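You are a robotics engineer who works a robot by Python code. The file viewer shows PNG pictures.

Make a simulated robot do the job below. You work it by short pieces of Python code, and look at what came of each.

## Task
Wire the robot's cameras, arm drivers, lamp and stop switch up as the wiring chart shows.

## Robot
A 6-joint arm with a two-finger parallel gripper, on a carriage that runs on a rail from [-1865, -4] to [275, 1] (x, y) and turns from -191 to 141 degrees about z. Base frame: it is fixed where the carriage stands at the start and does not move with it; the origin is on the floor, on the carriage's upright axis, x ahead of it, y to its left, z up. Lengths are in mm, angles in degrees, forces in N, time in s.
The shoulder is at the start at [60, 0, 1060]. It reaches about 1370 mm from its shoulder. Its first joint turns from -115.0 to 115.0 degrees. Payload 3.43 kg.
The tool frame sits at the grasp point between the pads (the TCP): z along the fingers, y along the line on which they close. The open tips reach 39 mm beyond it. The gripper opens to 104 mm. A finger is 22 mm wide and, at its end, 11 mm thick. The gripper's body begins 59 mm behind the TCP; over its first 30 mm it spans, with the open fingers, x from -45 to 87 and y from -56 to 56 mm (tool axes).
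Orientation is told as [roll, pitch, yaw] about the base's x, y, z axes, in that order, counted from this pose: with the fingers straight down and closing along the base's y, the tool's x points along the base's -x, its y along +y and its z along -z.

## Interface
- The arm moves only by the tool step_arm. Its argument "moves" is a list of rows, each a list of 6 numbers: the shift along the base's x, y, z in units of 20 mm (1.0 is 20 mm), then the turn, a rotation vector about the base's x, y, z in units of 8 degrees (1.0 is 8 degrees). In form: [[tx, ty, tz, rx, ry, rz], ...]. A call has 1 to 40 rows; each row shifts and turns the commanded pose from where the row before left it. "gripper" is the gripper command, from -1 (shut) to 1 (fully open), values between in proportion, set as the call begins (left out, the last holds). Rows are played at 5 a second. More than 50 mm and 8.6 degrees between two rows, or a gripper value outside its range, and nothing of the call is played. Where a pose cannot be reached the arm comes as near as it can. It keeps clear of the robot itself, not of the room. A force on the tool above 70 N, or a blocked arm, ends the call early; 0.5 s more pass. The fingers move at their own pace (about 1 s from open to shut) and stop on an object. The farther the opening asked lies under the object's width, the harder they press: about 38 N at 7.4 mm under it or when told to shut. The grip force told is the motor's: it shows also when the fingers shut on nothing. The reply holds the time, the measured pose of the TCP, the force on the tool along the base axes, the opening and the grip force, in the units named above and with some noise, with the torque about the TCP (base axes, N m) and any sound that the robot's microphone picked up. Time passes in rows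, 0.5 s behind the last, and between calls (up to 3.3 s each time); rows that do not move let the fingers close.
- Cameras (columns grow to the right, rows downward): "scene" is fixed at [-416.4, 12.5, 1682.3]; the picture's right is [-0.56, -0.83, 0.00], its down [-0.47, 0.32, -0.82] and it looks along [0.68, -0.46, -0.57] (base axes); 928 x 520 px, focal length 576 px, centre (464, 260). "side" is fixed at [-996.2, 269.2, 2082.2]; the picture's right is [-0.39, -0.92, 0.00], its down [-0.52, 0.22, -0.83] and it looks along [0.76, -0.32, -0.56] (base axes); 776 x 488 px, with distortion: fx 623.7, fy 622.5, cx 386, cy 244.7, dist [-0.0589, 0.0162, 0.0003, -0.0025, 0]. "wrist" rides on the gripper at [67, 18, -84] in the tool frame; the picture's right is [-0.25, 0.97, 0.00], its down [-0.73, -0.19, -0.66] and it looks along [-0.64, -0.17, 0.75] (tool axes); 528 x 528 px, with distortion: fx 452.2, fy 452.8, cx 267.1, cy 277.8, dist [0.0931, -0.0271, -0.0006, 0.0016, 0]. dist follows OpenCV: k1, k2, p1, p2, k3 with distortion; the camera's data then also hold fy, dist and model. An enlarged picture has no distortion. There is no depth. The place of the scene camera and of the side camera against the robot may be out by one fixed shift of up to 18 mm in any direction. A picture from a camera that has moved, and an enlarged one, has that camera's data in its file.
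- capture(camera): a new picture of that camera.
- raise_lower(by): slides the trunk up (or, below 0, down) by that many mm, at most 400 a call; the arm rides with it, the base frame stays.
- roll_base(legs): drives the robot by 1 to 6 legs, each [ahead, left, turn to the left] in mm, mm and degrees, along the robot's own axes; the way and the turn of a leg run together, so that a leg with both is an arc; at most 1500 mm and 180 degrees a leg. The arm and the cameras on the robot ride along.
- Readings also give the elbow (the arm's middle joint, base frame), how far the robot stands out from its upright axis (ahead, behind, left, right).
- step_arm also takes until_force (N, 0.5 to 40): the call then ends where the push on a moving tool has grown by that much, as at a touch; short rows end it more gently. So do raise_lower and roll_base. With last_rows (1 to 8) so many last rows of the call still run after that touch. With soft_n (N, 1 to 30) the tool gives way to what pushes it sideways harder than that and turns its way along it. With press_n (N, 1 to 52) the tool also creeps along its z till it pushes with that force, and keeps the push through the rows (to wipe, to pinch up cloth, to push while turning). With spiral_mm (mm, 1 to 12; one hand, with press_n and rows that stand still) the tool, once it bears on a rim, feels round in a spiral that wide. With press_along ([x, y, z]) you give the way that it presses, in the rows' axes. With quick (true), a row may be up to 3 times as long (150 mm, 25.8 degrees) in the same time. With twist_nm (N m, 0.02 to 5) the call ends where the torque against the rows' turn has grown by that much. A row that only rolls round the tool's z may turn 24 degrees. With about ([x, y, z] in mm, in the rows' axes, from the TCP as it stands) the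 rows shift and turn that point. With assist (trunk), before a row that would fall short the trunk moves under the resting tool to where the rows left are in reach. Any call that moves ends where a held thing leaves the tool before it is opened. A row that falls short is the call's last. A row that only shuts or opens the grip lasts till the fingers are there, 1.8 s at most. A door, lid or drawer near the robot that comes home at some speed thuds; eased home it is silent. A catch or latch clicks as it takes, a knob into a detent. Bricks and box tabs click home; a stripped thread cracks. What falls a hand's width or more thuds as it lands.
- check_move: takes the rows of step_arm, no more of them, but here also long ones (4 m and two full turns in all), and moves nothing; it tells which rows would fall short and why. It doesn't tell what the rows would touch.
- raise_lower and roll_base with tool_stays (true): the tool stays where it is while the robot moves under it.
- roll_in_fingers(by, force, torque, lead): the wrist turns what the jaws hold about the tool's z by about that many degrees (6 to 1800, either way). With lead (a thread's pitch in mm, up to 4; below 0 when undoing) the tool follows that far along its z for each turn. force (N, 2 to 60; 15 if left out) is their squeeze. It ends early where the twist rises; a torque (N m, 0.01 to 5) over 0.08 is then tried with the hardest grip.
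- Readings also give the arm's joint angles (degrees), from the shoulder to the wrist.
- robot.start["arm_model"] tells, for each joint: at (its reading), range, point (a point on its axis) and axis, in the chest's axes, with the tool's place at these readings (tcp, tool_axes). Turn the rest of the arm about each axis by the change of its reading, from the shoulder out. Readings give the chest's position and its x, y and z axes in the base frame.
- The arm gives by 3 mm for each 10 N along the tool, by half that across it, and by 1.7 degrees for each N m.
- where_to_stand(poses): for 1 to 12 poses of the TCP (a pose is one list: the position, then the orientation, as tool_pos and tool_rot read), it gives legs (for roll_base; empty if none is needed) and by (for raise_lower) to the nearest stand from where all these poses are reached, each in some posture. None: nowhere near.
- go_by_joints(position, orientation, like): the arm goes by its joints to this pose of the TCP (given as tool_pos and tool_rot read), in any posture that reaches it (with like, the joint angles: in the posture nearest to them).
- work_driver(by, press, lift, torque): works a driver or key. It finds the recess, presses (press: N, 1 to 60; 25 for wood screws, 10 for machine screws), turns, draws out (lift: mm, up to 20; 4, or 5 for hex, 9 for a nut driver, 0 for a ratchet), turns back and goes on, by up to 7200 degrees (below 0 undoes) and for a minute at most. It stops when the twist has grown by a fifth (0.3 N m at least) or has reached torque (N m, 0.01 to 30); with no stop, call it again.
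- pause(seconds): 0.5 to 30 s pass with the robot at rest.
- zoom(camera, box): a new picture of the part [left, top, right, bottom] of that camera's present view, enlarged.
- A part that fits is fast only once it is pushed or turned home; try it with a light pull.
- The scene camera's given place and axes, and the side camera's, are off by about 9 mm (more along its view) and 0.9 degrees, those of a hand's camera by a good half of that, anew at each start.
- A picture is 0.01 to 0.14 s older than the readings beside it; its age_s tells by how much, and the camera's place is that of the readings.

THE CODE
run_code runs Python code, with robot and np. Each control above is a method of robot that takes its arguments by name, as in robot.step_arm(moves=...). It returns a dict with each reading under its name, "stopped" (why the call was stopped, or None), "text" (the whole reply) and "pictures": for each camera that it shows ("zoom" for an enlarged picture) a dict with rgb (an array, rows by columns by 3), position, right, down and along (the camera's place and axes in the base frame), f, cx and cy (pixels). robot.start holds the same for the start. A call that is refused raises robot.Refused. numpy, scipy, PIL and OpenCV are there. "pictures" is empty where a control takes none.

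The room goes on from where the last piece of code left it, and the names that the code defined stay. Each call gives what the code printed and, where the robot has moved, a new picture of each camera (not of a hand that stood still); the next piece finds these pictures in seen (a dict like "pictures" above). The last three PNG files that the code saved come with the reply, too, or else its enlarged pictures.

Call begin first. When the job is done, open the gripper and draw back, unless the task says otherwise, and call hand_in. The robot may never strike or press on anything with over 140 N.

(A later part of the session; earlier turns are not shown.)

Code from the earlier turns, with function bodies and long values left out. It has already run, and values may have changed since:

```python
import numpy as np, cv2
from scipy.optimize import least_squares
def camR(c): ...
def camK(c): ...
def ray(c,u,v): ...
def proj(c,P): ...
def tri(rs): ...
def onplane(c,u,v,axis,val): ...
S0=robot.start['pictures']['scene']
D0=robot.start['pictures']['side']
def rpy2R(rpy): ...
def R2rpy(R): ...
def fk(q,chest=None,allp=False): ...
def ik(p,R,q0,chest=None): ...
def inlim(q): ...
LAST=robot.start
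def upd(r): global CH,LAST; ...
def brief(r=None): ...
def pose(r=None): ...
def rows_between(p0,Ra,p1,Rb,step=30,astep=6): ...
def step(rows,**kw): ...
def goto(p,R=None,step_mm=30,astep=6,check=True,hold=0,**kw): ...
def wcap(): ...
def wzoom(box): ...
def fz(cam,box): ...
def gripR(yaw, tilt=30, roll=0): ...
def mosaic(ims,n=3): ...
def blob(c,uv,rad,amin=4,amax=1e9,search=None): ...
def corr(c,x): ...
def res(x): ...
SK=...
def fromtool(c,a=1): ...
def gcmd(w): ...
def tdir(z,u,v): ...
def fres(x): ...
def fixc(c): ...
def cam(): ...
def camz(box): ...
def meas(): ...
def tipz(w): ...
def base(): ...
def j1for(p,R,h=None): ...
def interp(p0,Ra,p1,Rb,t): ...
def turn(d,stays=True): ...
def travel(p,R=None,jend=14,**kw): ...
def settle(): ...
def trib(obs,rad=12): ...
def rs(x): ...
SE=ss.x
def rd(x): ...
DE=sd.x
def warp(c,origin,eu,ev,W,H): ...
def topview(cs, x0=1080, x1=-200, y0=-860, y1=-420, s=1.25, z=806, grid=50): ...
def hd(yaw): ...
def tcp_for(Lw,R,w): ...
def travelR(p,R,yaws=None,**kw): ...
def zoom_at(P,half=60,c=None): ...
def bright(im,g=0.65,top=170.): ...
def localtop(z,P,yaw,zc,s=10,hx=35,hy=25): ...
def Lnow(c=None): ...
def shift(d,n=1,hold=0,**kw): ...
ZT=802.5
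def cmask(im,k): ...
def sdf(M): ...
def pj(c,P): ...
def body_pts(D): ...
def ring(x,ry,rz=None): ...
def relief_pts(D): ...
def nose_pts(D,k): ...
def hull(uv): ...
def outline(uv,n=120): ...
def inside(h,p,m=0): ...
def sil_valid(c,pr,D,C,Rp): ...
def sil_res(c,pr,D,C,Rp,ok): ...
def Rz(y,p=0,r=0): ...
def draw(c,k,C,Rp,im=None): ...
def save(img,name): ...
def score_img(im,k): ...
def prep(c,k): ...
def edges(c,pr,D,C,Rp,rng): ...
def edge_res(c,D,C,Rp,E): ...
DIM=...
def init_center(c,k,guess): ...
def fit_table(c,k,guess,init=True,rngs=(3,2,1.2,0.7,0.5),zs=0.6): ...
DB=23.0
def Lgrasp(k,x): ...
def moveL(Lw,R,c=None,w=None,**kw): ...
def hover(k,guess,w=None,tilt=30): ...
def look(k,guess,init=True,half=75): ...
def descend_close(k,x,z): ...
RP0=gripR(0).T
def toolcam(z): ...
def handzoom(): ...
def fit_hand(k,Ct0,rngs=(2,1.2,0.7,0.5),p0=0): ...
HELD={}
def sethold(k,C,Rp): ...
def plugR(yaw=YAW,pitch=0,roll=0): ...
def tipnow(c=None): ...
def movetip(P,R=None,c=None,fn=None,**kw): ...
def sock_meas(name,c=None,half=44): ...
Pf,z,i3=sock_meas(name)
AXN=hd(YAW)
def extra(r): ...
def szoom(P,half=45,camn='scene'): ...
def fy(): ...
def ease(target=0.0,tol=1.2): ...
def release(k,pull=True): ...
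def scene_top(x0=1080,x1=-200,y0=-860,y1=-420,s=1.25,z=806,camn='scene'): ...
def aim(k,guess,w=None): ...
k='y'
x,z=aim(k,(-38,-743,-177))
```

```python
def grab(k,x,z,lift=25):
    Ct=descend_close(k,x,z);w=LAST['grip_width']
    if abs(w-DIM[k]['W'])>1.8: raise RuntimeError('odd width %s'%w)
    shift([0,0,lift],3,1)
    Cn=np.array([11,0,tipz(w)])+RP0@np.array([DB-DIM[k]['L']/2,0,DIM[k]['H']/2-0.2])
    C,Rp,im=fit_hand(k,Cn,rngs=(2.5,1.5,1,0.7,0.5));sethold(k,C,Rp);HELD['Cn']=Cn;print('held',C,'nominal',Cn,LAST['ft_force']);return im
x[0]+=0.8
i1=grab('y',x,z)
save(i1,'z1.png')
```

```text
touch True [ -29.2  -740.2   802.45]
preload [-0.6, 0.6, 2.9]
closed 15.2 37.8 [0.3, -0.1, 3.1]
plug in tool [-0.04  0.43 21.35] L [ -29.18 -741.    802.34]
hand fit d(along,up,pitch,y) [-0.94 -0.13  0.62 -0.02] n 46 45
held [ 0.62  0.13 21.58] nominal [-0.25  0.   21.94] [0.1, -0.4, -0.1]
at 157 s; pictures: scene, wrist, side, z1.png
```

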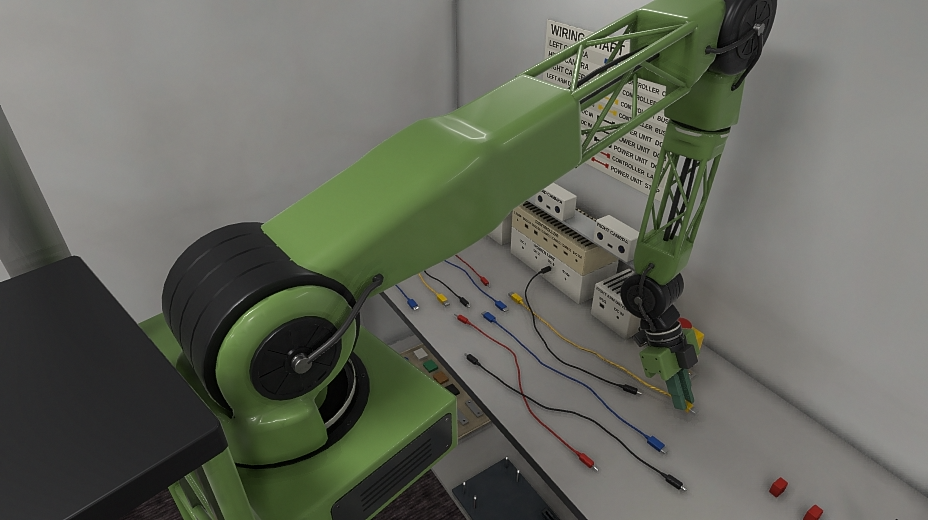

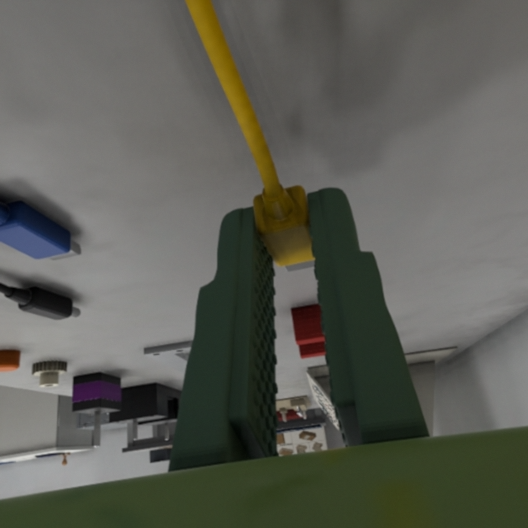

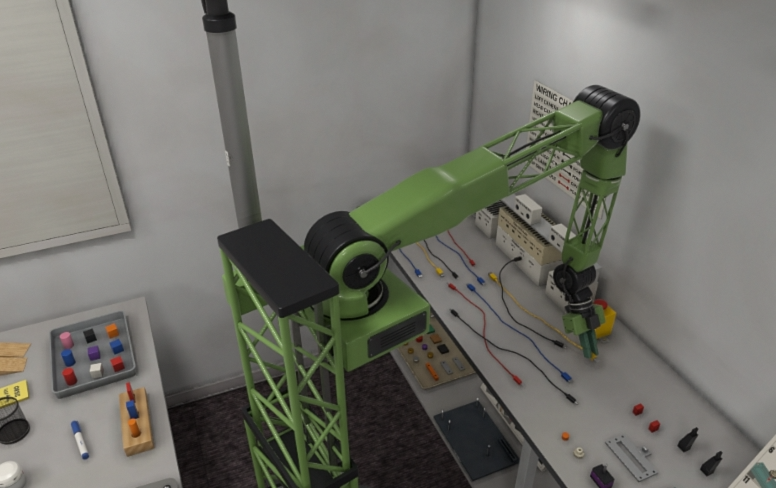

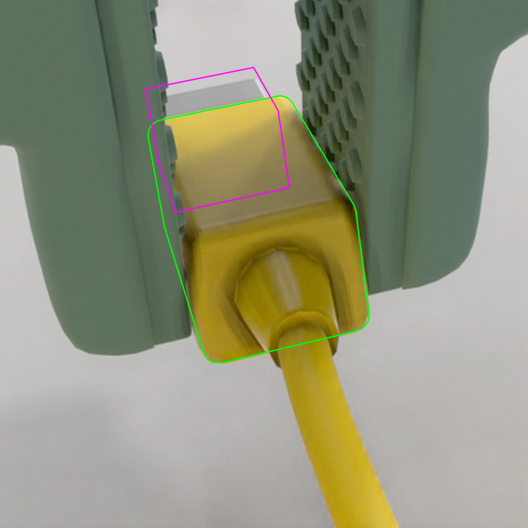

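```python
DIM['y'].update(W=15,H=12.6,nh=8)
def carry(wps,**kw):
    for p,yaw in wps:
        movetip(p,plugR(yaw),fn=travel,step_mm=20,astep=5,jend=17,**kw)
        F=np.linalg.norm(LAST['ft_force'])
        if F>3 or LAST['stopped']: brief();raise RuntimeError('force in carry')
def present(name,off=None):
    k=HELD['k'];off=off if off is not None else {'k':7,'r':7,'y':6,'b':6}[k]
    movetip(SK[name]+[off,20,0],fn=travel,hold=2,jend=14,step_mm=15)
    old=HELD['tip'].copy();p0=np.degrees(np.arcsin((RP0.T@HELD['R'])[2,0]))
    C,Rp,i2=fit_hand(k,HELD['Cn'],p0=p0);sethold(k,C,Rp);print('tip change in hand',RP0.T@(HELD['tip']-old))
    Pf,z,i3=sock_meas(name,half=50);print('tip-socket',tipnow(z)-Pf,LAST['ft_force']);save(np.hstack([i2,i3]),'z1.png');return Pf,z
carry([([-30,-715,905],-168),([40,-660,905],-140),([160,-680,895],-108),([250,-750,865],-90)])
Pf,z=present('RBUS')
```

```text
STOP stopped in row 5: the held thing left the tool; the commanded pose is now the measured one
t 158.7 pos [8.4, -709.3, 922.5] rot [-0.2, -29.6, -167.8] F [-0.8, 0.6, 0.2] T [0.03, 0.03, -0.01] w 0.0 g 37.4 q [3.4, 66.5, 0.0, 121.2, 73.8, -30.9, 14.9] base [-3.2, -0.5, -77.9] stop stopped in row 5: the held thing left the tool; the commanded pose is now the measured one
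Traceback (most recent call last):
  File "code41", line 14, in <module>
    carry([([-30,-715,905],-168),([40,-660,905],-140),([160,-680,895],-108),([250,-750,865],-90)])
    ~~~~~^^^^^^^^^^^^^^^^^^^^^^^^^^^^^^^^^^^^^^^^^^^^^^^^^^^^^^^^^^^^^^^^^^^^^^^^^^^^^^^^^^^^^^^^^
  File "code41", line 7, in carry
    if F>3 or LAST['stopped']: brief();raise RuntimeError('force in carry')
                                       ^^^^^^^^^^^^^^^^^^^^^^^^^^^^^^^^^^^^
RuntimeError: force in carry
at 159 s; pictures: scene, wrist, side
```

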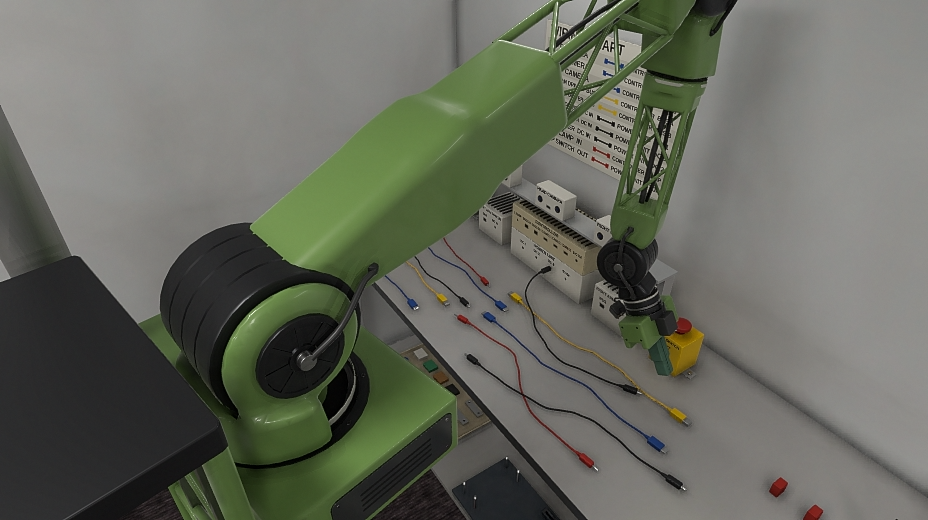

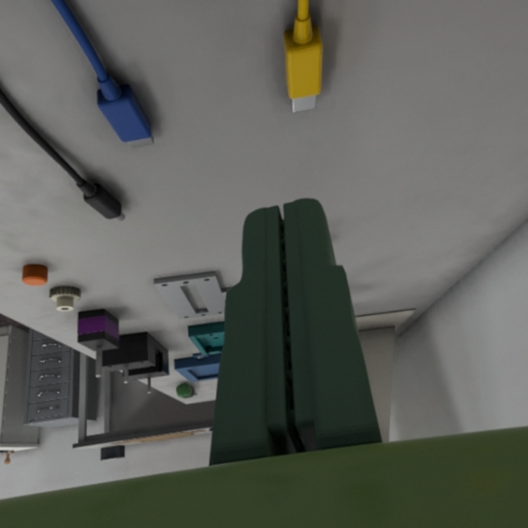

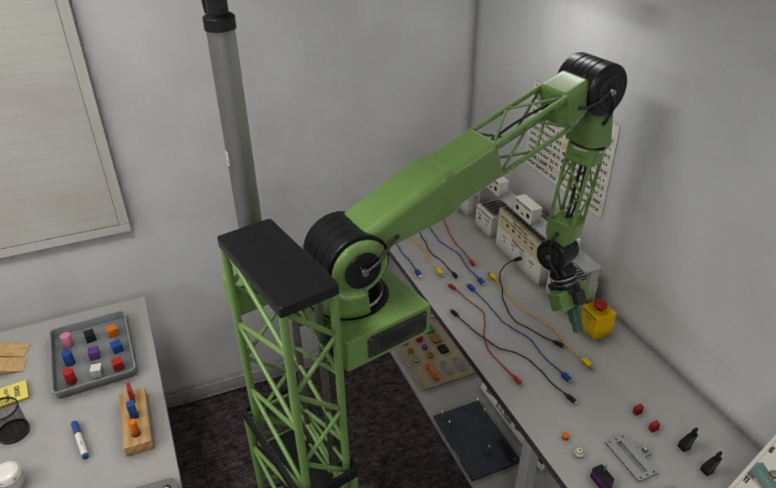

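```python
print(LAST['text'])
c=cam();P=onplane(c,303,62,2,ZT+6.3);print(P)
x,z=aim('y',(P[0],P[1],-183));brief()
save(bright(szoom(P,22)['rgb'],0.8,200),'z2.png')
```

```text
time: 158.7
tool_pos: [8.4, -709.3, 922.5]
tool_rot: [-0.2, -29.6, -167.8]
ft_force: [-0.8, 0.6, 0.2]
torque: [0.03, 0.03, -0.01]
grip_width: 0.0
grasp_force: 37.4
joint angles: [3.4, 66.5, 0.0, 121.2, 73.8, -30.9, 14.9]
elbow: [114.4, -700.1, 1570.0]
joints allow a turn about the tool's z of: [150.0, -180.0]
trunk travel left (down, up): [-952.0, 38.0]
robot x, y, heading: [-3.2, -0.5, -77.9]
stands out: [799.0, 575.0, 522.0, 2076.0]
chest position: [0.1, 0.3, 1338.0]
chest axes: [[0.2136, -0.9769, -0.0001], [0.9769, 0.2136, 0.0], [0.0, -0.0001, 1.0]]
stopped in row 5: the held thing left the tool; the commanded pose is now the measured one
[ -36.09 -729.32  808.8 ]
fit [ -36.92 -730.91  808.79 -176.48] 100
fit [ -36.81 -731.58  808.8  -176.1 ] 90
t 160.7 pos [-22.7, -732.0, 848.1] rot [-0.1, -30.3, -176.2] F [1.6, -0.1, -0.2] T [0.01, 0.0, 0.05] w 26.7 g 0.0 q [6.2, 73.0, 0.0, 113.1, 82.4, -30.5, 11.7] base [-3.2, -0.5, -77.9] stop None
at 161 s; pictures: scene, wrist, side, z1.png, z2.png
```

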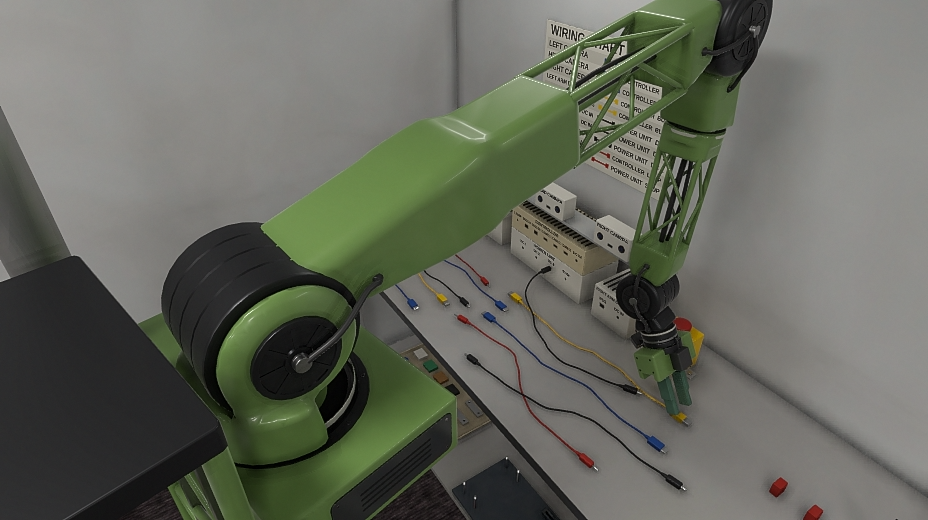

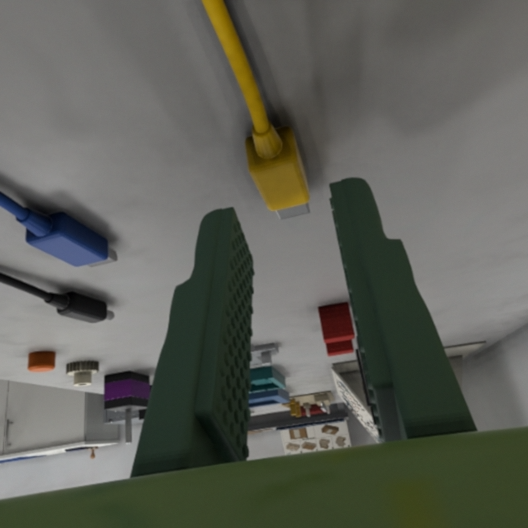

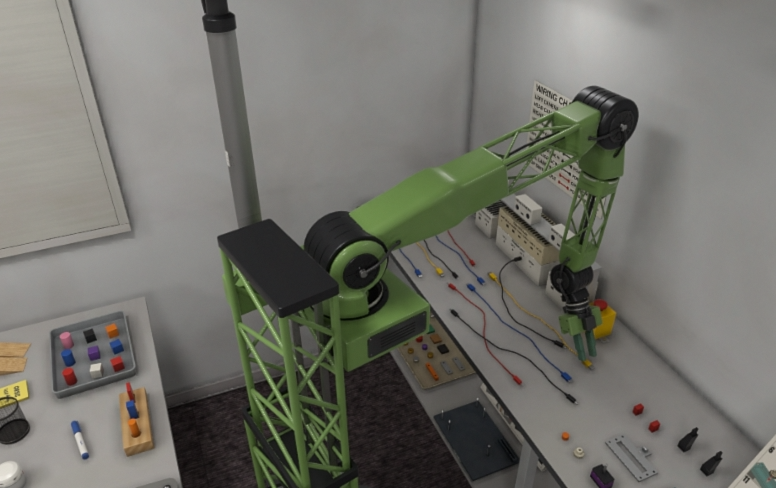

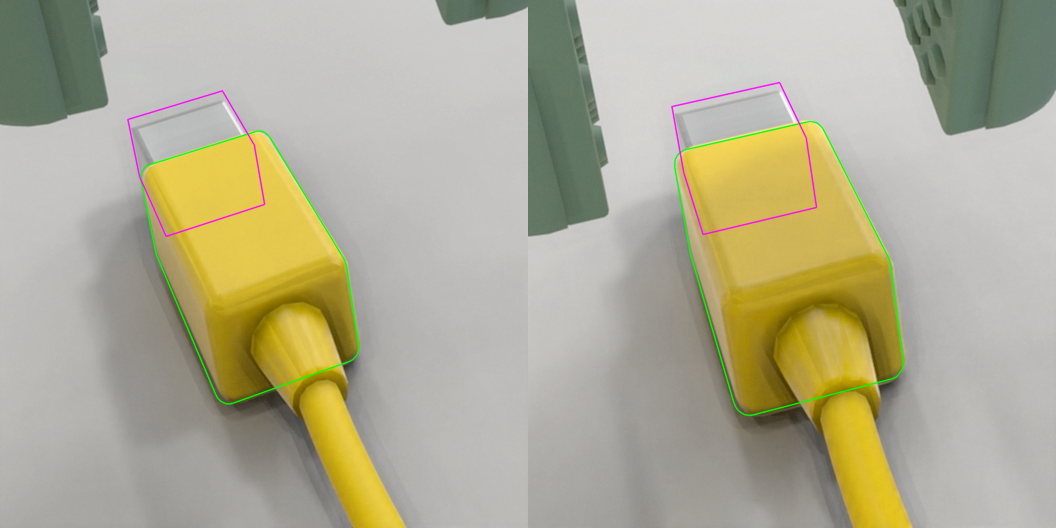

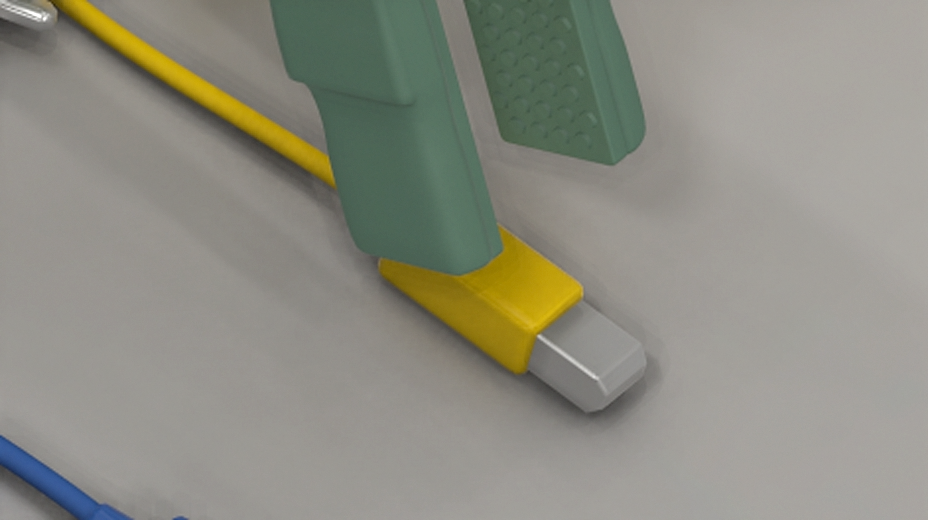

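```python
i1=grab('y',x,z,lift=8);ims=[i1]
for d in ([0,0,0],[0,0,0],[0,15,8],[0,-10,10],[10,10,15]):
    if any(d): shift(d,2,1)
    else: upd(robot.pause(seconds=3))
    print(d,LAST['grip_width'],LAST['grasp_force'],LAST['ft_force'],LAST['stopped'])
    if LAST['stopped']: break
    C,Rp,im=fit_hand('y',HELD['Cn']);ims.append(im)
save(mosaic(ims,3),'z1.png')
```

```text
touch True [ -28.08 -732.6   801.97]
preload [0.3, 0.2, 2.7]
closed 15.1 37.8 [-0.6, -0.8, 3.9]
plug in tool [-0.43  1.12 21.71] L [ -27.34 -729.83  802.51]
hand fit d(along,up,pitch,y) [-0.07 -0.63  0.66  0.01] n 49 42
held [ 0.09  0.16 22.39] nominal [-0.28  0.   21.88] [0.1, 0.9, -0.2]
[0, 0, 0] 15.1 37.9 [-0.4, -0.2, -0.2] None
hand fit d(along,up,pitch,y) [-0.12 -0.59  0.58  0.01] n 46 36
[0, 0, 0] 15.1 38.1 [-0.6, 1.3, 0.1] None
hand fit d(along,up,pitch,y) [-0.05 -0.62  0.63  0.02] n 51 45
[0, 15, 8] 15.1 37.9 [-0.2, 0.0, -0.2] None
hand fit d(along,up,pitch,y) [-0.1  -0.61  0.79  0.  ] n 57 49
[0, -10, 10] 15.1 37.9 [0.3, -0.1, 0.8] None
hand fit d(along,up,pitch,y) [-0.16 -0.57  0.64  0.01] n 45 36
[10, 10, 15] 15.1 37.4 [0.1, -0.1, -0.4] None
hand fit d(along,up,pitch,y) [ 0.08 -0.7   0.73  0.05] n 40 36
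at 175 s; pictures: scene, wrist, side, z1.png
```

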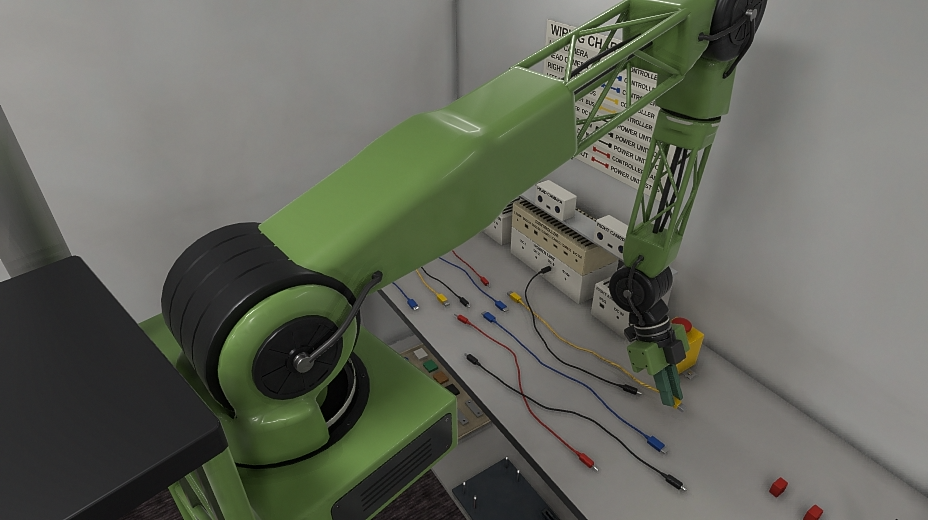

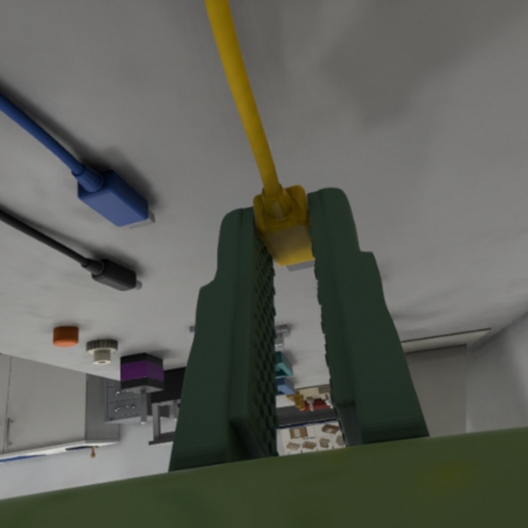

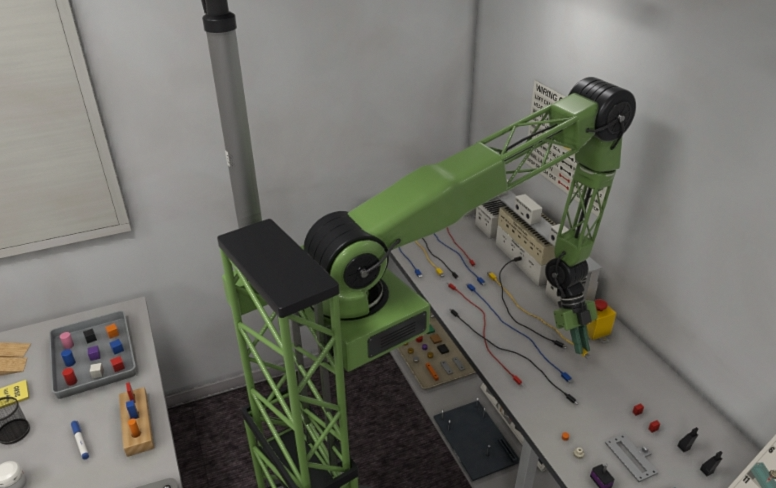

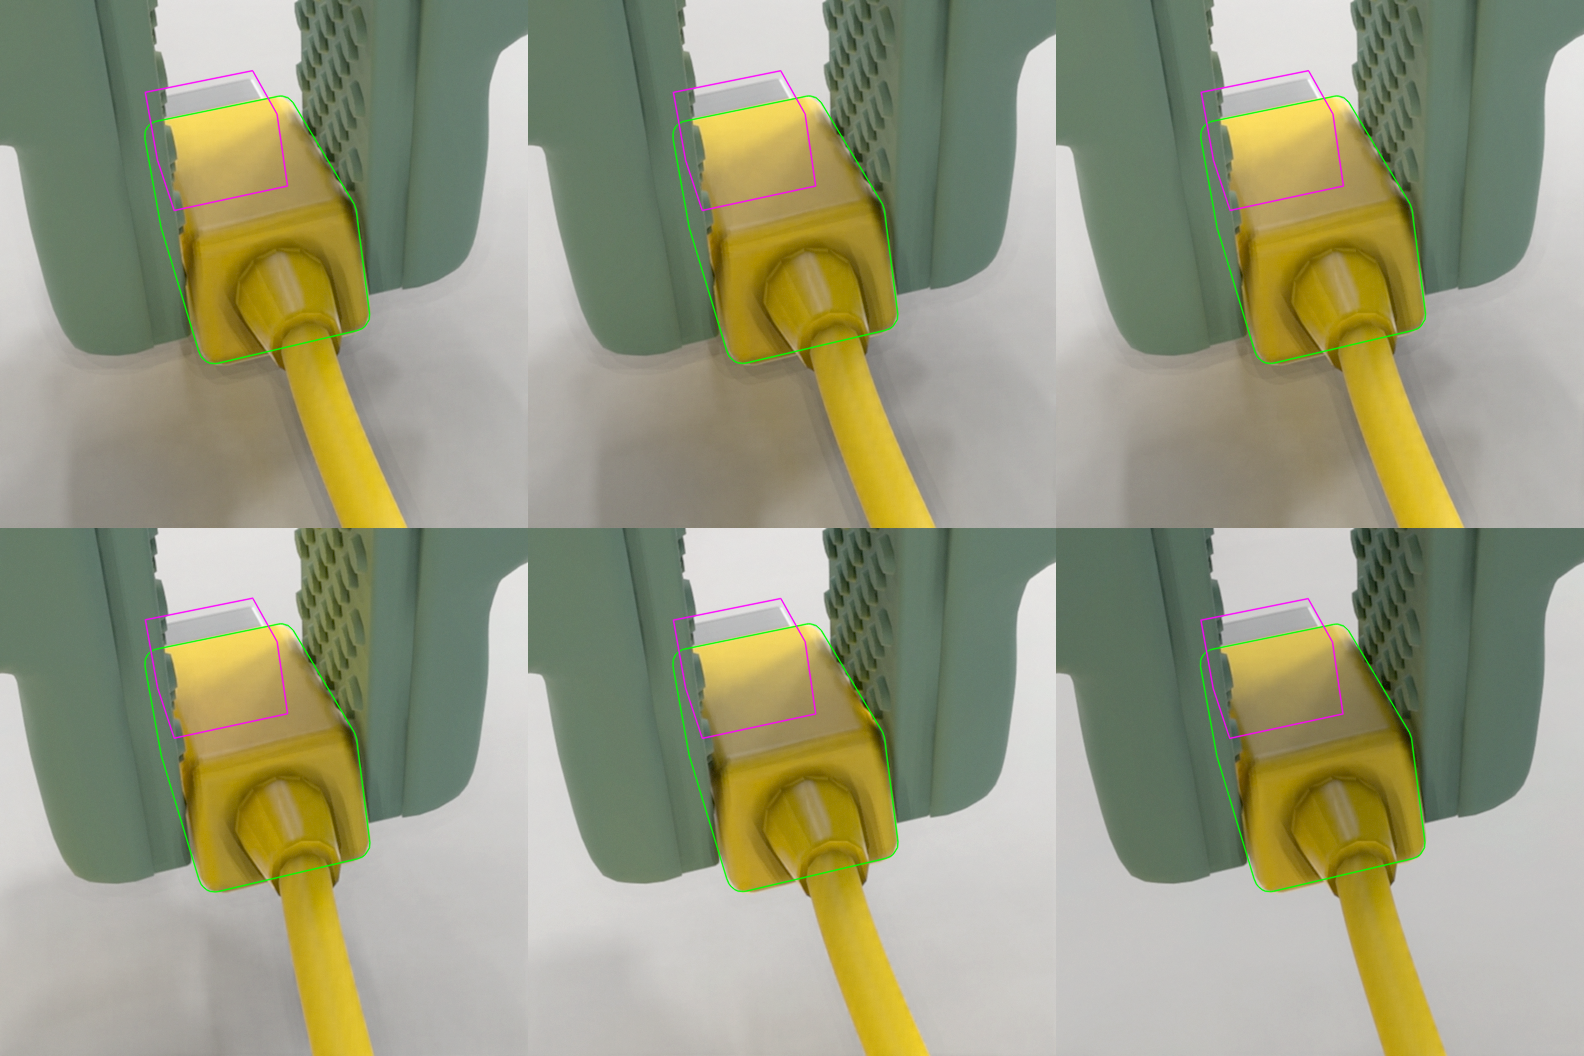

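```python
def carry(wps,step_mm=13,**kw):
    for p,yaw in wps:
        movetip(p,plugR(yaw),fn=travel,step_mm=step_mm,astep=4,jend=17,**kw)
        F=np.linalg.norm(LAST['ft_force'])
        if F>3.2 or LAST['stopped']: brief();raise RuntimeError('force or stop in carry')
carry([([-35,-700,875],-165),([40,-660,880],-140),([160,-680,875],-108),([250,-755,860],-90)])
Pf,z=present('RBUS')
```

```text
hand fit d(along,up,pitch,y) [-0.05 -0.65  0.66  0.02] n 41 38
tip change in hand [ 0.02  0.01 -0.02]
RBUS on plane [ 249.74 -807.12  848.4 ] size [12.95  8.99] fused [ 249.74 -807.12  848.4 ] prior [ 248.87 -807.12  848.4 ]
tip-socket [ 5.31 20.88 -0.94] [-0.1, 0.3, -0.6]
at 184 s; pictures: scene, wrist, side, z1.png
```

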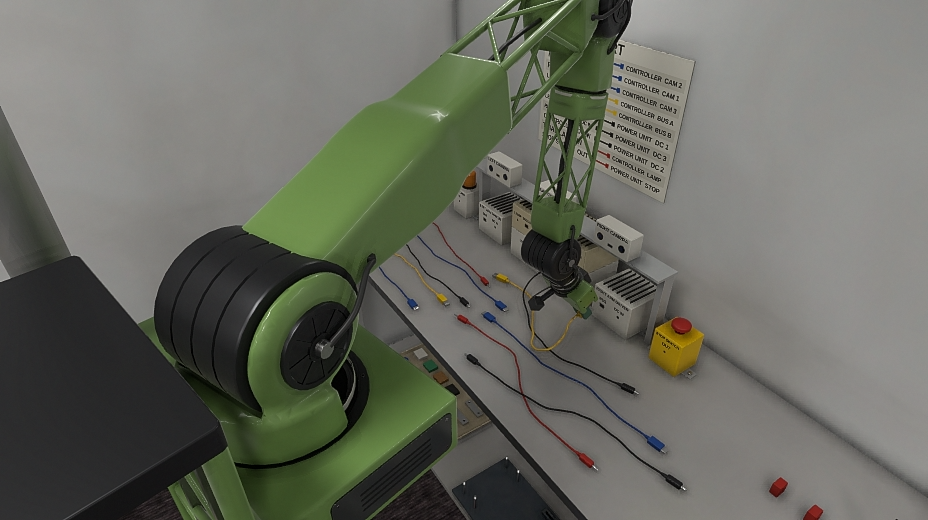

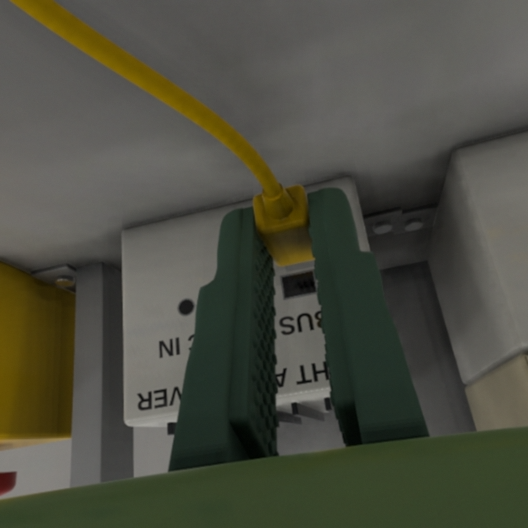

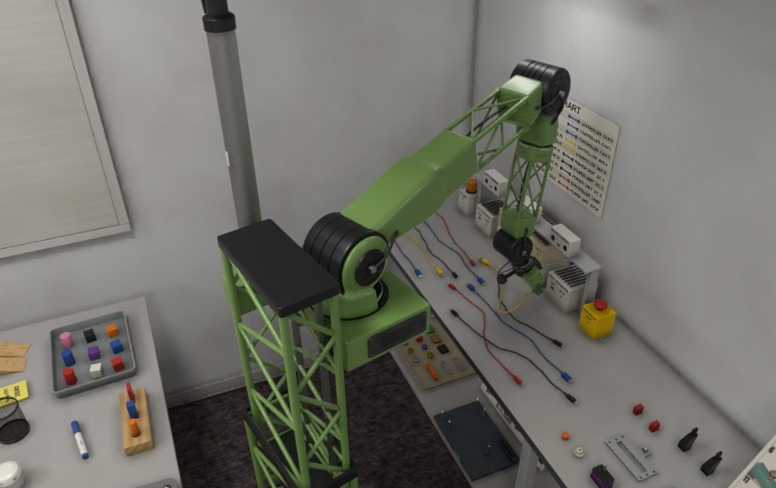

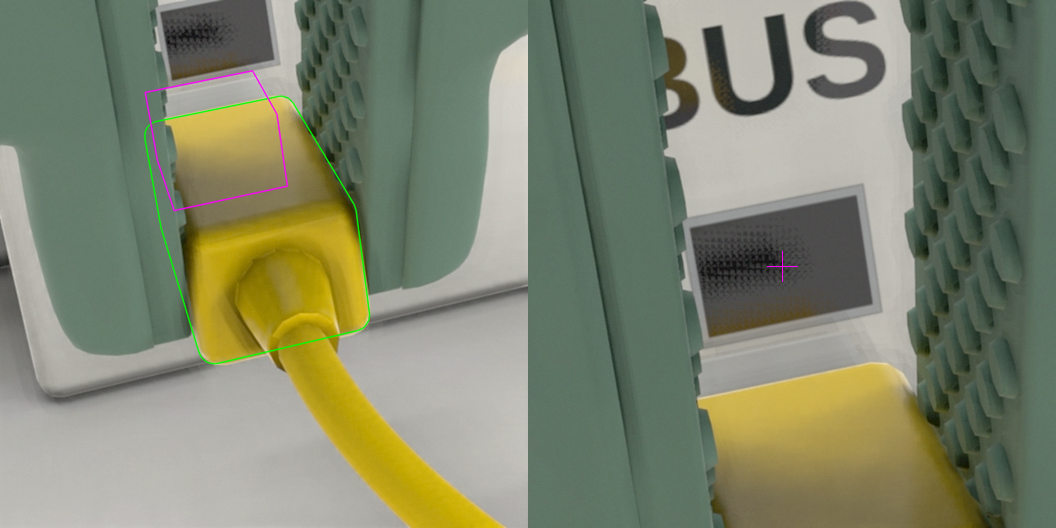

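```python
def mforce():
    for l in LAST['text'].split('\n'):
        if l.startswith('mean force'): return np.array(eval(l.split(':')[1]),float)
    return np.array(LAST['ft_force'],float)
def fy(): return float(-mforce()@AXN)
def heard(r): return [l for l in r['text'].split('\n') if l.startswith('heard')]
def lineup(Pf,z,gap=4):
    movetip(Pf-AXN*gap,c=z,hold=2,step_mm=6,until_force=4)
    print('lined up',tipnow()-Pf,LAST['ft_force'],LAST['stopped'])
def push_home(Pf,fmax=24,verbose=True):
    N=DIM[HELD['k']]['N'];snap=False
    r=shift(AXN*12,12,until_force=3.5);snap|=bool(heard(r));d=(tipnow()-Pf)@AXN;print('first touch at depth',round(d,1),heard(r))
    for i in range(40):
        F=mforce();lat=F-AXN*(F@AXN);lat=np.where(np.abs(lat)>1.5,lat*0.1,0)
        r=shift(AXN*1.0+np.clip(lat,-.5,.5),1,2);e=tipnow()-Pf;d=e@AXN;snap|=bool(heard(r));f=fy()
        if verbose: print(' ',i,'d %.1f'%d,'x %.1f z %.1f'%(e[0],e[2]),mforce().round(1),heard(r) or '')
        if d<2.6 and f>11: return 'rim'
        if snap and f>17 and d>N-2.5: return 'home'
        if f>fmax: return 'stuck at %.1f snap %s'%(d,snap)
    return 'too many'
lineup(Pf,z);print(push_home(Pf))
save(bright(handzoom()['rgb'])[::-1,::-1],'z1.png')
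```

```text
lined up [-0.57  4.33  0.4 ] [-0.8, -0.7, -0.6] None
first touch at depth 7.4 []
  0 d 7.9 x -1.6 z -0.7 [1.3 2.6 0.4] 
  1 d 7.6 x -0.6 z -0.7 [ 0.9  4.7 -0.2] 
  2 d 8.3 x -0.5 z -1.4 [1.4 3.7 0.5] 
  3 d 9.0 x -0.8 z -1.6 [ 1.6  3.9 -0.1] 
  4 d 9.5 x -0.8 z -1.5 [ 1.5  5.9 -0.7] 
  5 d 8.9 x -1.3 z -0.4 [ 1.5  6.  -0.4] 
  6 d 11.4 x -0.7 z -0.6 [ 0.9  8.5 -0.6] 
  7 d 11.7 x -0.7 z -0.7 [ 1.2  9.7 -0.1] 
  8 d 11.8 x -0.3 z -0.3 [ 2.2 11.4 -1. ] 
  9 d 12.8 x 0.2 z -0.6 [ 0.7 13.6 -0.5] 
  10 d 14.9 x -0.0 z -0.8 [ 1.6 10.2 -0.4] 
  11 d 16.2 x -0.4 z -0.3 [ 2.6 11.2 -0.4] ['heard: snap']
  12 d 15.5 x 0.8 z -0.8 [ 1.1 10.2 -0.8] 
  13 d 15.6 x 0.7 z -0.8 [-0.1 13.2 -0. ] 
  14 d 15.6 x 0.8 z -0.8 [ 0.4 12.6 -0.3] 
  15 d 15.8 x -1.4 z -0.8 [-0.1 17.1 -0.4] 
home
at 199 s; pictures: scene, wrist, side, z1.png
```

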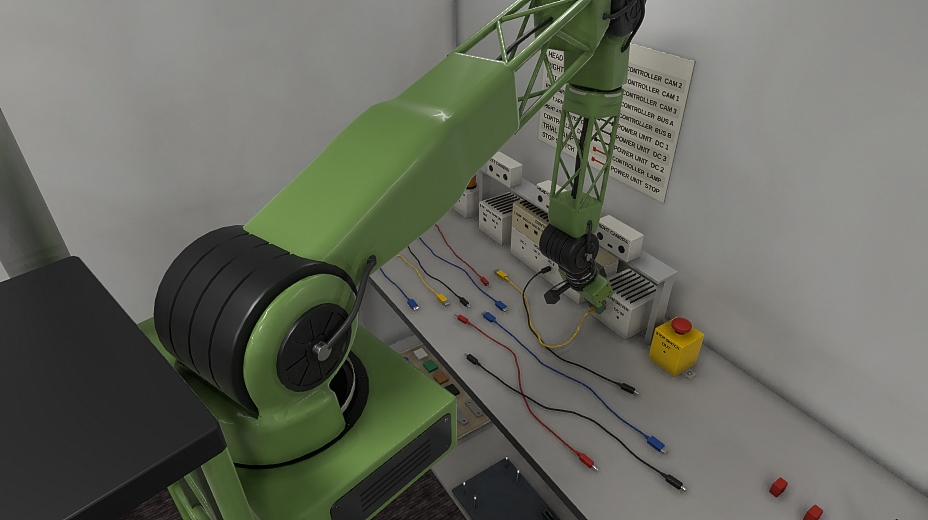

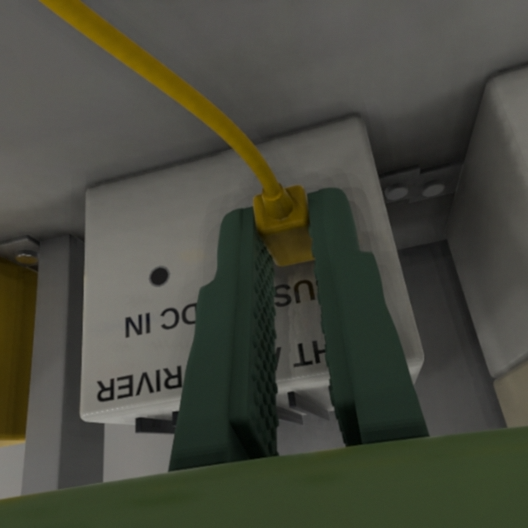

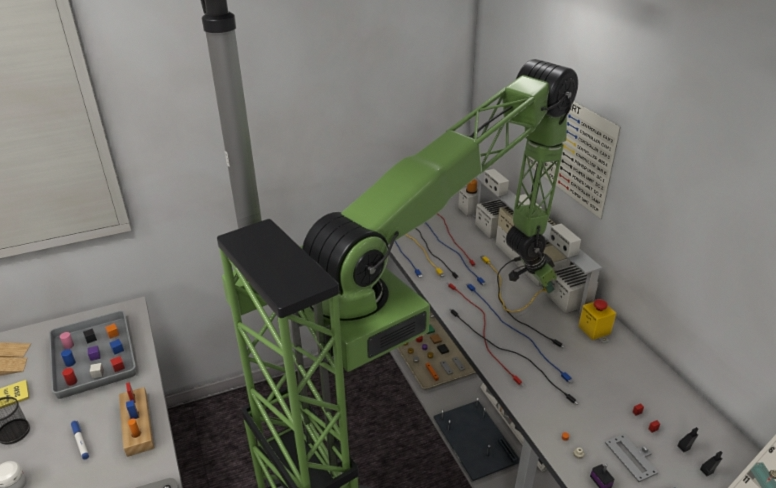

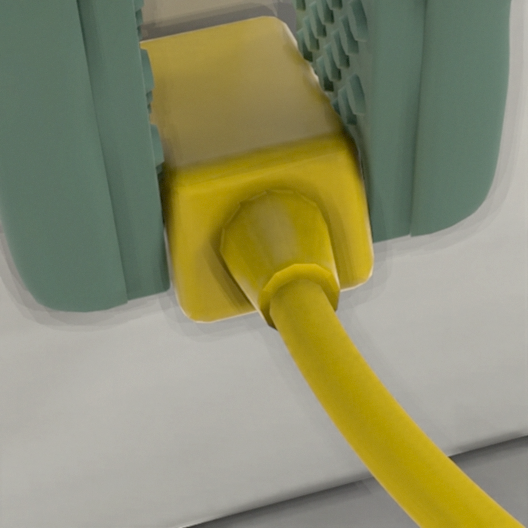

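```python
DIM['y']['N']=15
release('y')
save(bright(szoom(Pf,35)['rgb'],0.8,200),'z2.png')
travel([150,-690,910],gripR(-140));brief()
print(onplane(corr(S0,SE),627,387,2,808.5))
k='k';x,z=aim(k,(63,-703,-155));brief()
```

```text
pull test -2.3 N, moved 0.4 ['mean force: [-1.8, -2.25, -0.6]']
open 20.7 [-0.3, 0.7, 0.3]
back [0.5, 0.3, -0.8] []
t 211.6 pos [148.3, -690.4, 911.7] rot [0.3, -30.2, -140.2] F [0.3, -0.3, -0.4] T [0.0, 0.01, -0.01] w 20.7 g 0.1 q [-8.8, 67.8, 0.0, 124.7, 53.8, -36.0, 20.8] base [-3.2, -0.5, -77.9] stop None
[  65.27 -703.45  808.5 ]
fit [  67.37 -702.12  808.49 -161.72] 55
fit [  64.06 -704.93  808.51 -160.63] 75
t 213.9 pos [79.8, -699.7, 846.8] rot [-0.2, -30.1, -161.5] F [0.7, 0.1, -0.1] T [0.0, 0.01, 0.0] w 23.8 g 0.0 q [-3.2, 73.2, 0.0, 117.9, 69.4, -32.3, 20.7] base [-3.2, -0.5, -77.9] stop None
at 214 s; pictures: scene, wrist, side, z2.png, z1.png
```

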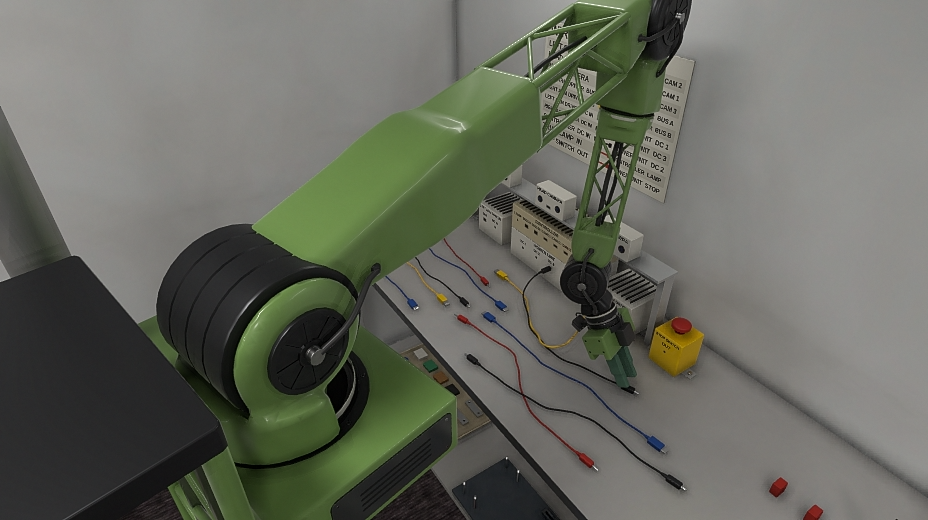

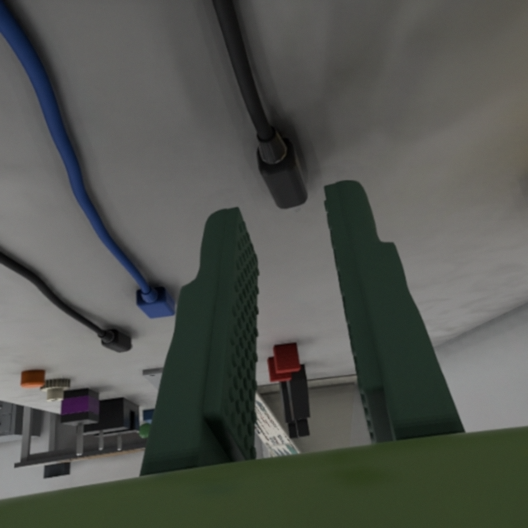

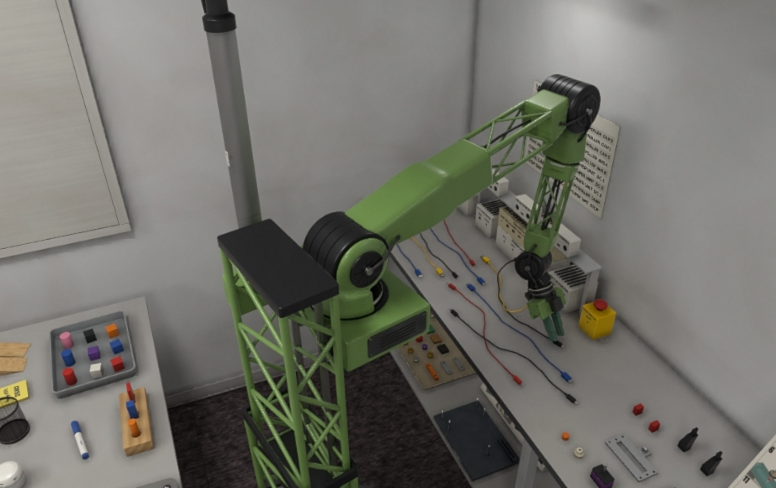

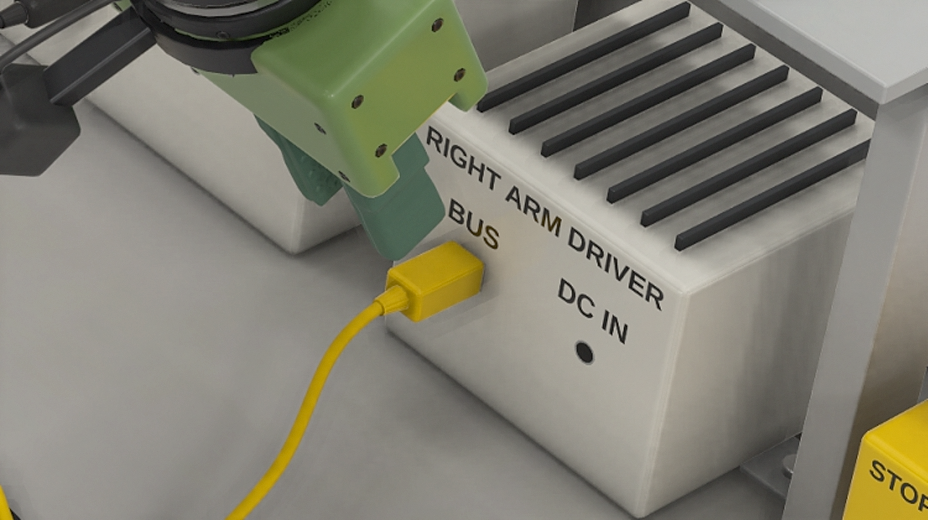

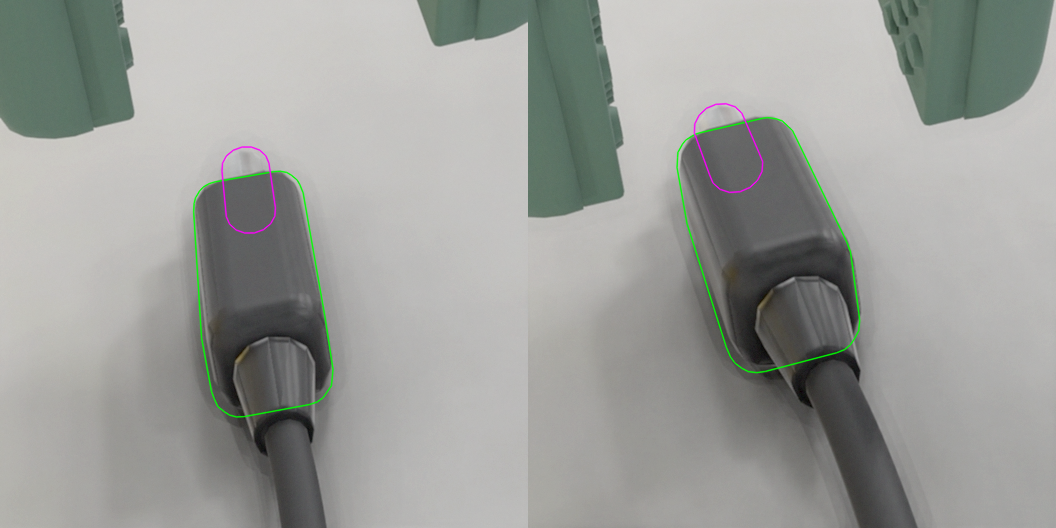

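```python
def fit_touch(k):
    D=DIM[k];hz=toolcam(camz([200,125,370,295]));pr=prep(hz,k)
    Cn=np.array([11,0,tipz(LAST['grip_width'])])+RP0@np.array([DB-0.7-D['L']/2,0,D['H']/2-0.3]);best=None
    def un(x): return Cn+RP0@np.array([x[0],x[1],x[3]]),RP0@Rz(x[2])
    for a0 in (0,-3,3):
        x=np.array([a0,0,0,0.])
        for rng in (2,1.2,0.7,0.5):
            E=edges(hz,pr,D,*un(x),rng)
            s_=least_squares(lambda x:np.r_[edge_res(hz,D,*un(x),E),x[0]/20,x[1]/10,x[2]/10,x[3]/0.1],x,loss='soft_l1',f_scale=0.25);x=s_.x
        sc=int((np.abs(s_.fun[:-4])<0.25).sum())
        if best is None or sc>best[0]: best=(sc,x)
    return best[1],best[0],draw(hz,k,*un(best[1]))[::-1,::-1]
def descend_close(k,x,z):
    W=DIM[k]['W'];R=gripR(x[3])
    moveL(Lgrasp(k,x)+[0,0,5.5],R,c=z,w=W+6,step_mm=6,hold=2,gripper=gcmd(W+6.5),until_force=4)
    if LAST['stopped']: brief();raise RuntimeError('early touch')
    r=shift([0,0,-11],11,until_force=2);Lt=Lnow();print('touch',r['stopped'] is not None,Lt)
    if abs(Lt[2]-ZT)>2.6: raise RuntimeError('touch at odd height')
    e,sc,im=fit_touch(k);HELD['im']=im;print('at touch: along,side,yaw',e[:3],sc)
    if sc>25 and (abs(e[0])>1.3 or abs(e[1])>1.2):
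        a=hd(x[3]);b=np.array([-a[1],a[0],0]);d=a*np.clip(e[0],-4,4)+b*np.clip(e[1],-2,2)
        step([[0,0,2/20,0,0,0],list(d/20)+[0,0,0],[0]*6]);shift([0,0,-6],6,until_force=2)
        e,sc,im=fit_touch(k);HELD['im']=im;print('  again',e[:3],sc)
    shift([0,0,-0.9],1,1)
    step([[0]*6]*3,gripper=-1);print('closed',LAST['grip_width'],LAST['grasp_force'],LAST['ft_force'])
x[:2]=x[:2]-hd(x[3])[:2]*2
i1=grab('k',x,z);save(np.hstack([HELD['im'],i1]),'z2.png')
carry([([70,-700,855],-145),([140,-715,858],-112),([203,-760,855],-90)])
Pf,z=present('RDC')
```

```text
touch True [  74.04 -699.93  802.11]
at touch: along,side,yaw [-0.06 -0.06 -2.91] 48
closed 12.1 37.9 [0.1, -0.7, 1.0]
hand fit d(along,up,pitch,y) [ 0.11 -0.08 -2.51  0.05] n 23 18
held [-0.4   0.2  21.83] nominal [-0.34  0.   21.7 ] [-0.2, 0.1, -0.2]
hand fit d(along,up,pitch,y) [ 0.1  -0.06 -2.74  0.03] n 22 19
tip change in hand [-0.02 -0.01 -0.08]
RDC on plane [ 201.27 -807.5   849.41] size [6.54 6.43] fused [ 201.09 -808.96  848.95] prior [ 200.  -807.5  848. ]
tip-socket [ 6.05 22.79  0.4 ] [-0.6, 0.4, -0.5]
at 226 s; pictures: scene, wrist, side, z2.png, z1.png
```

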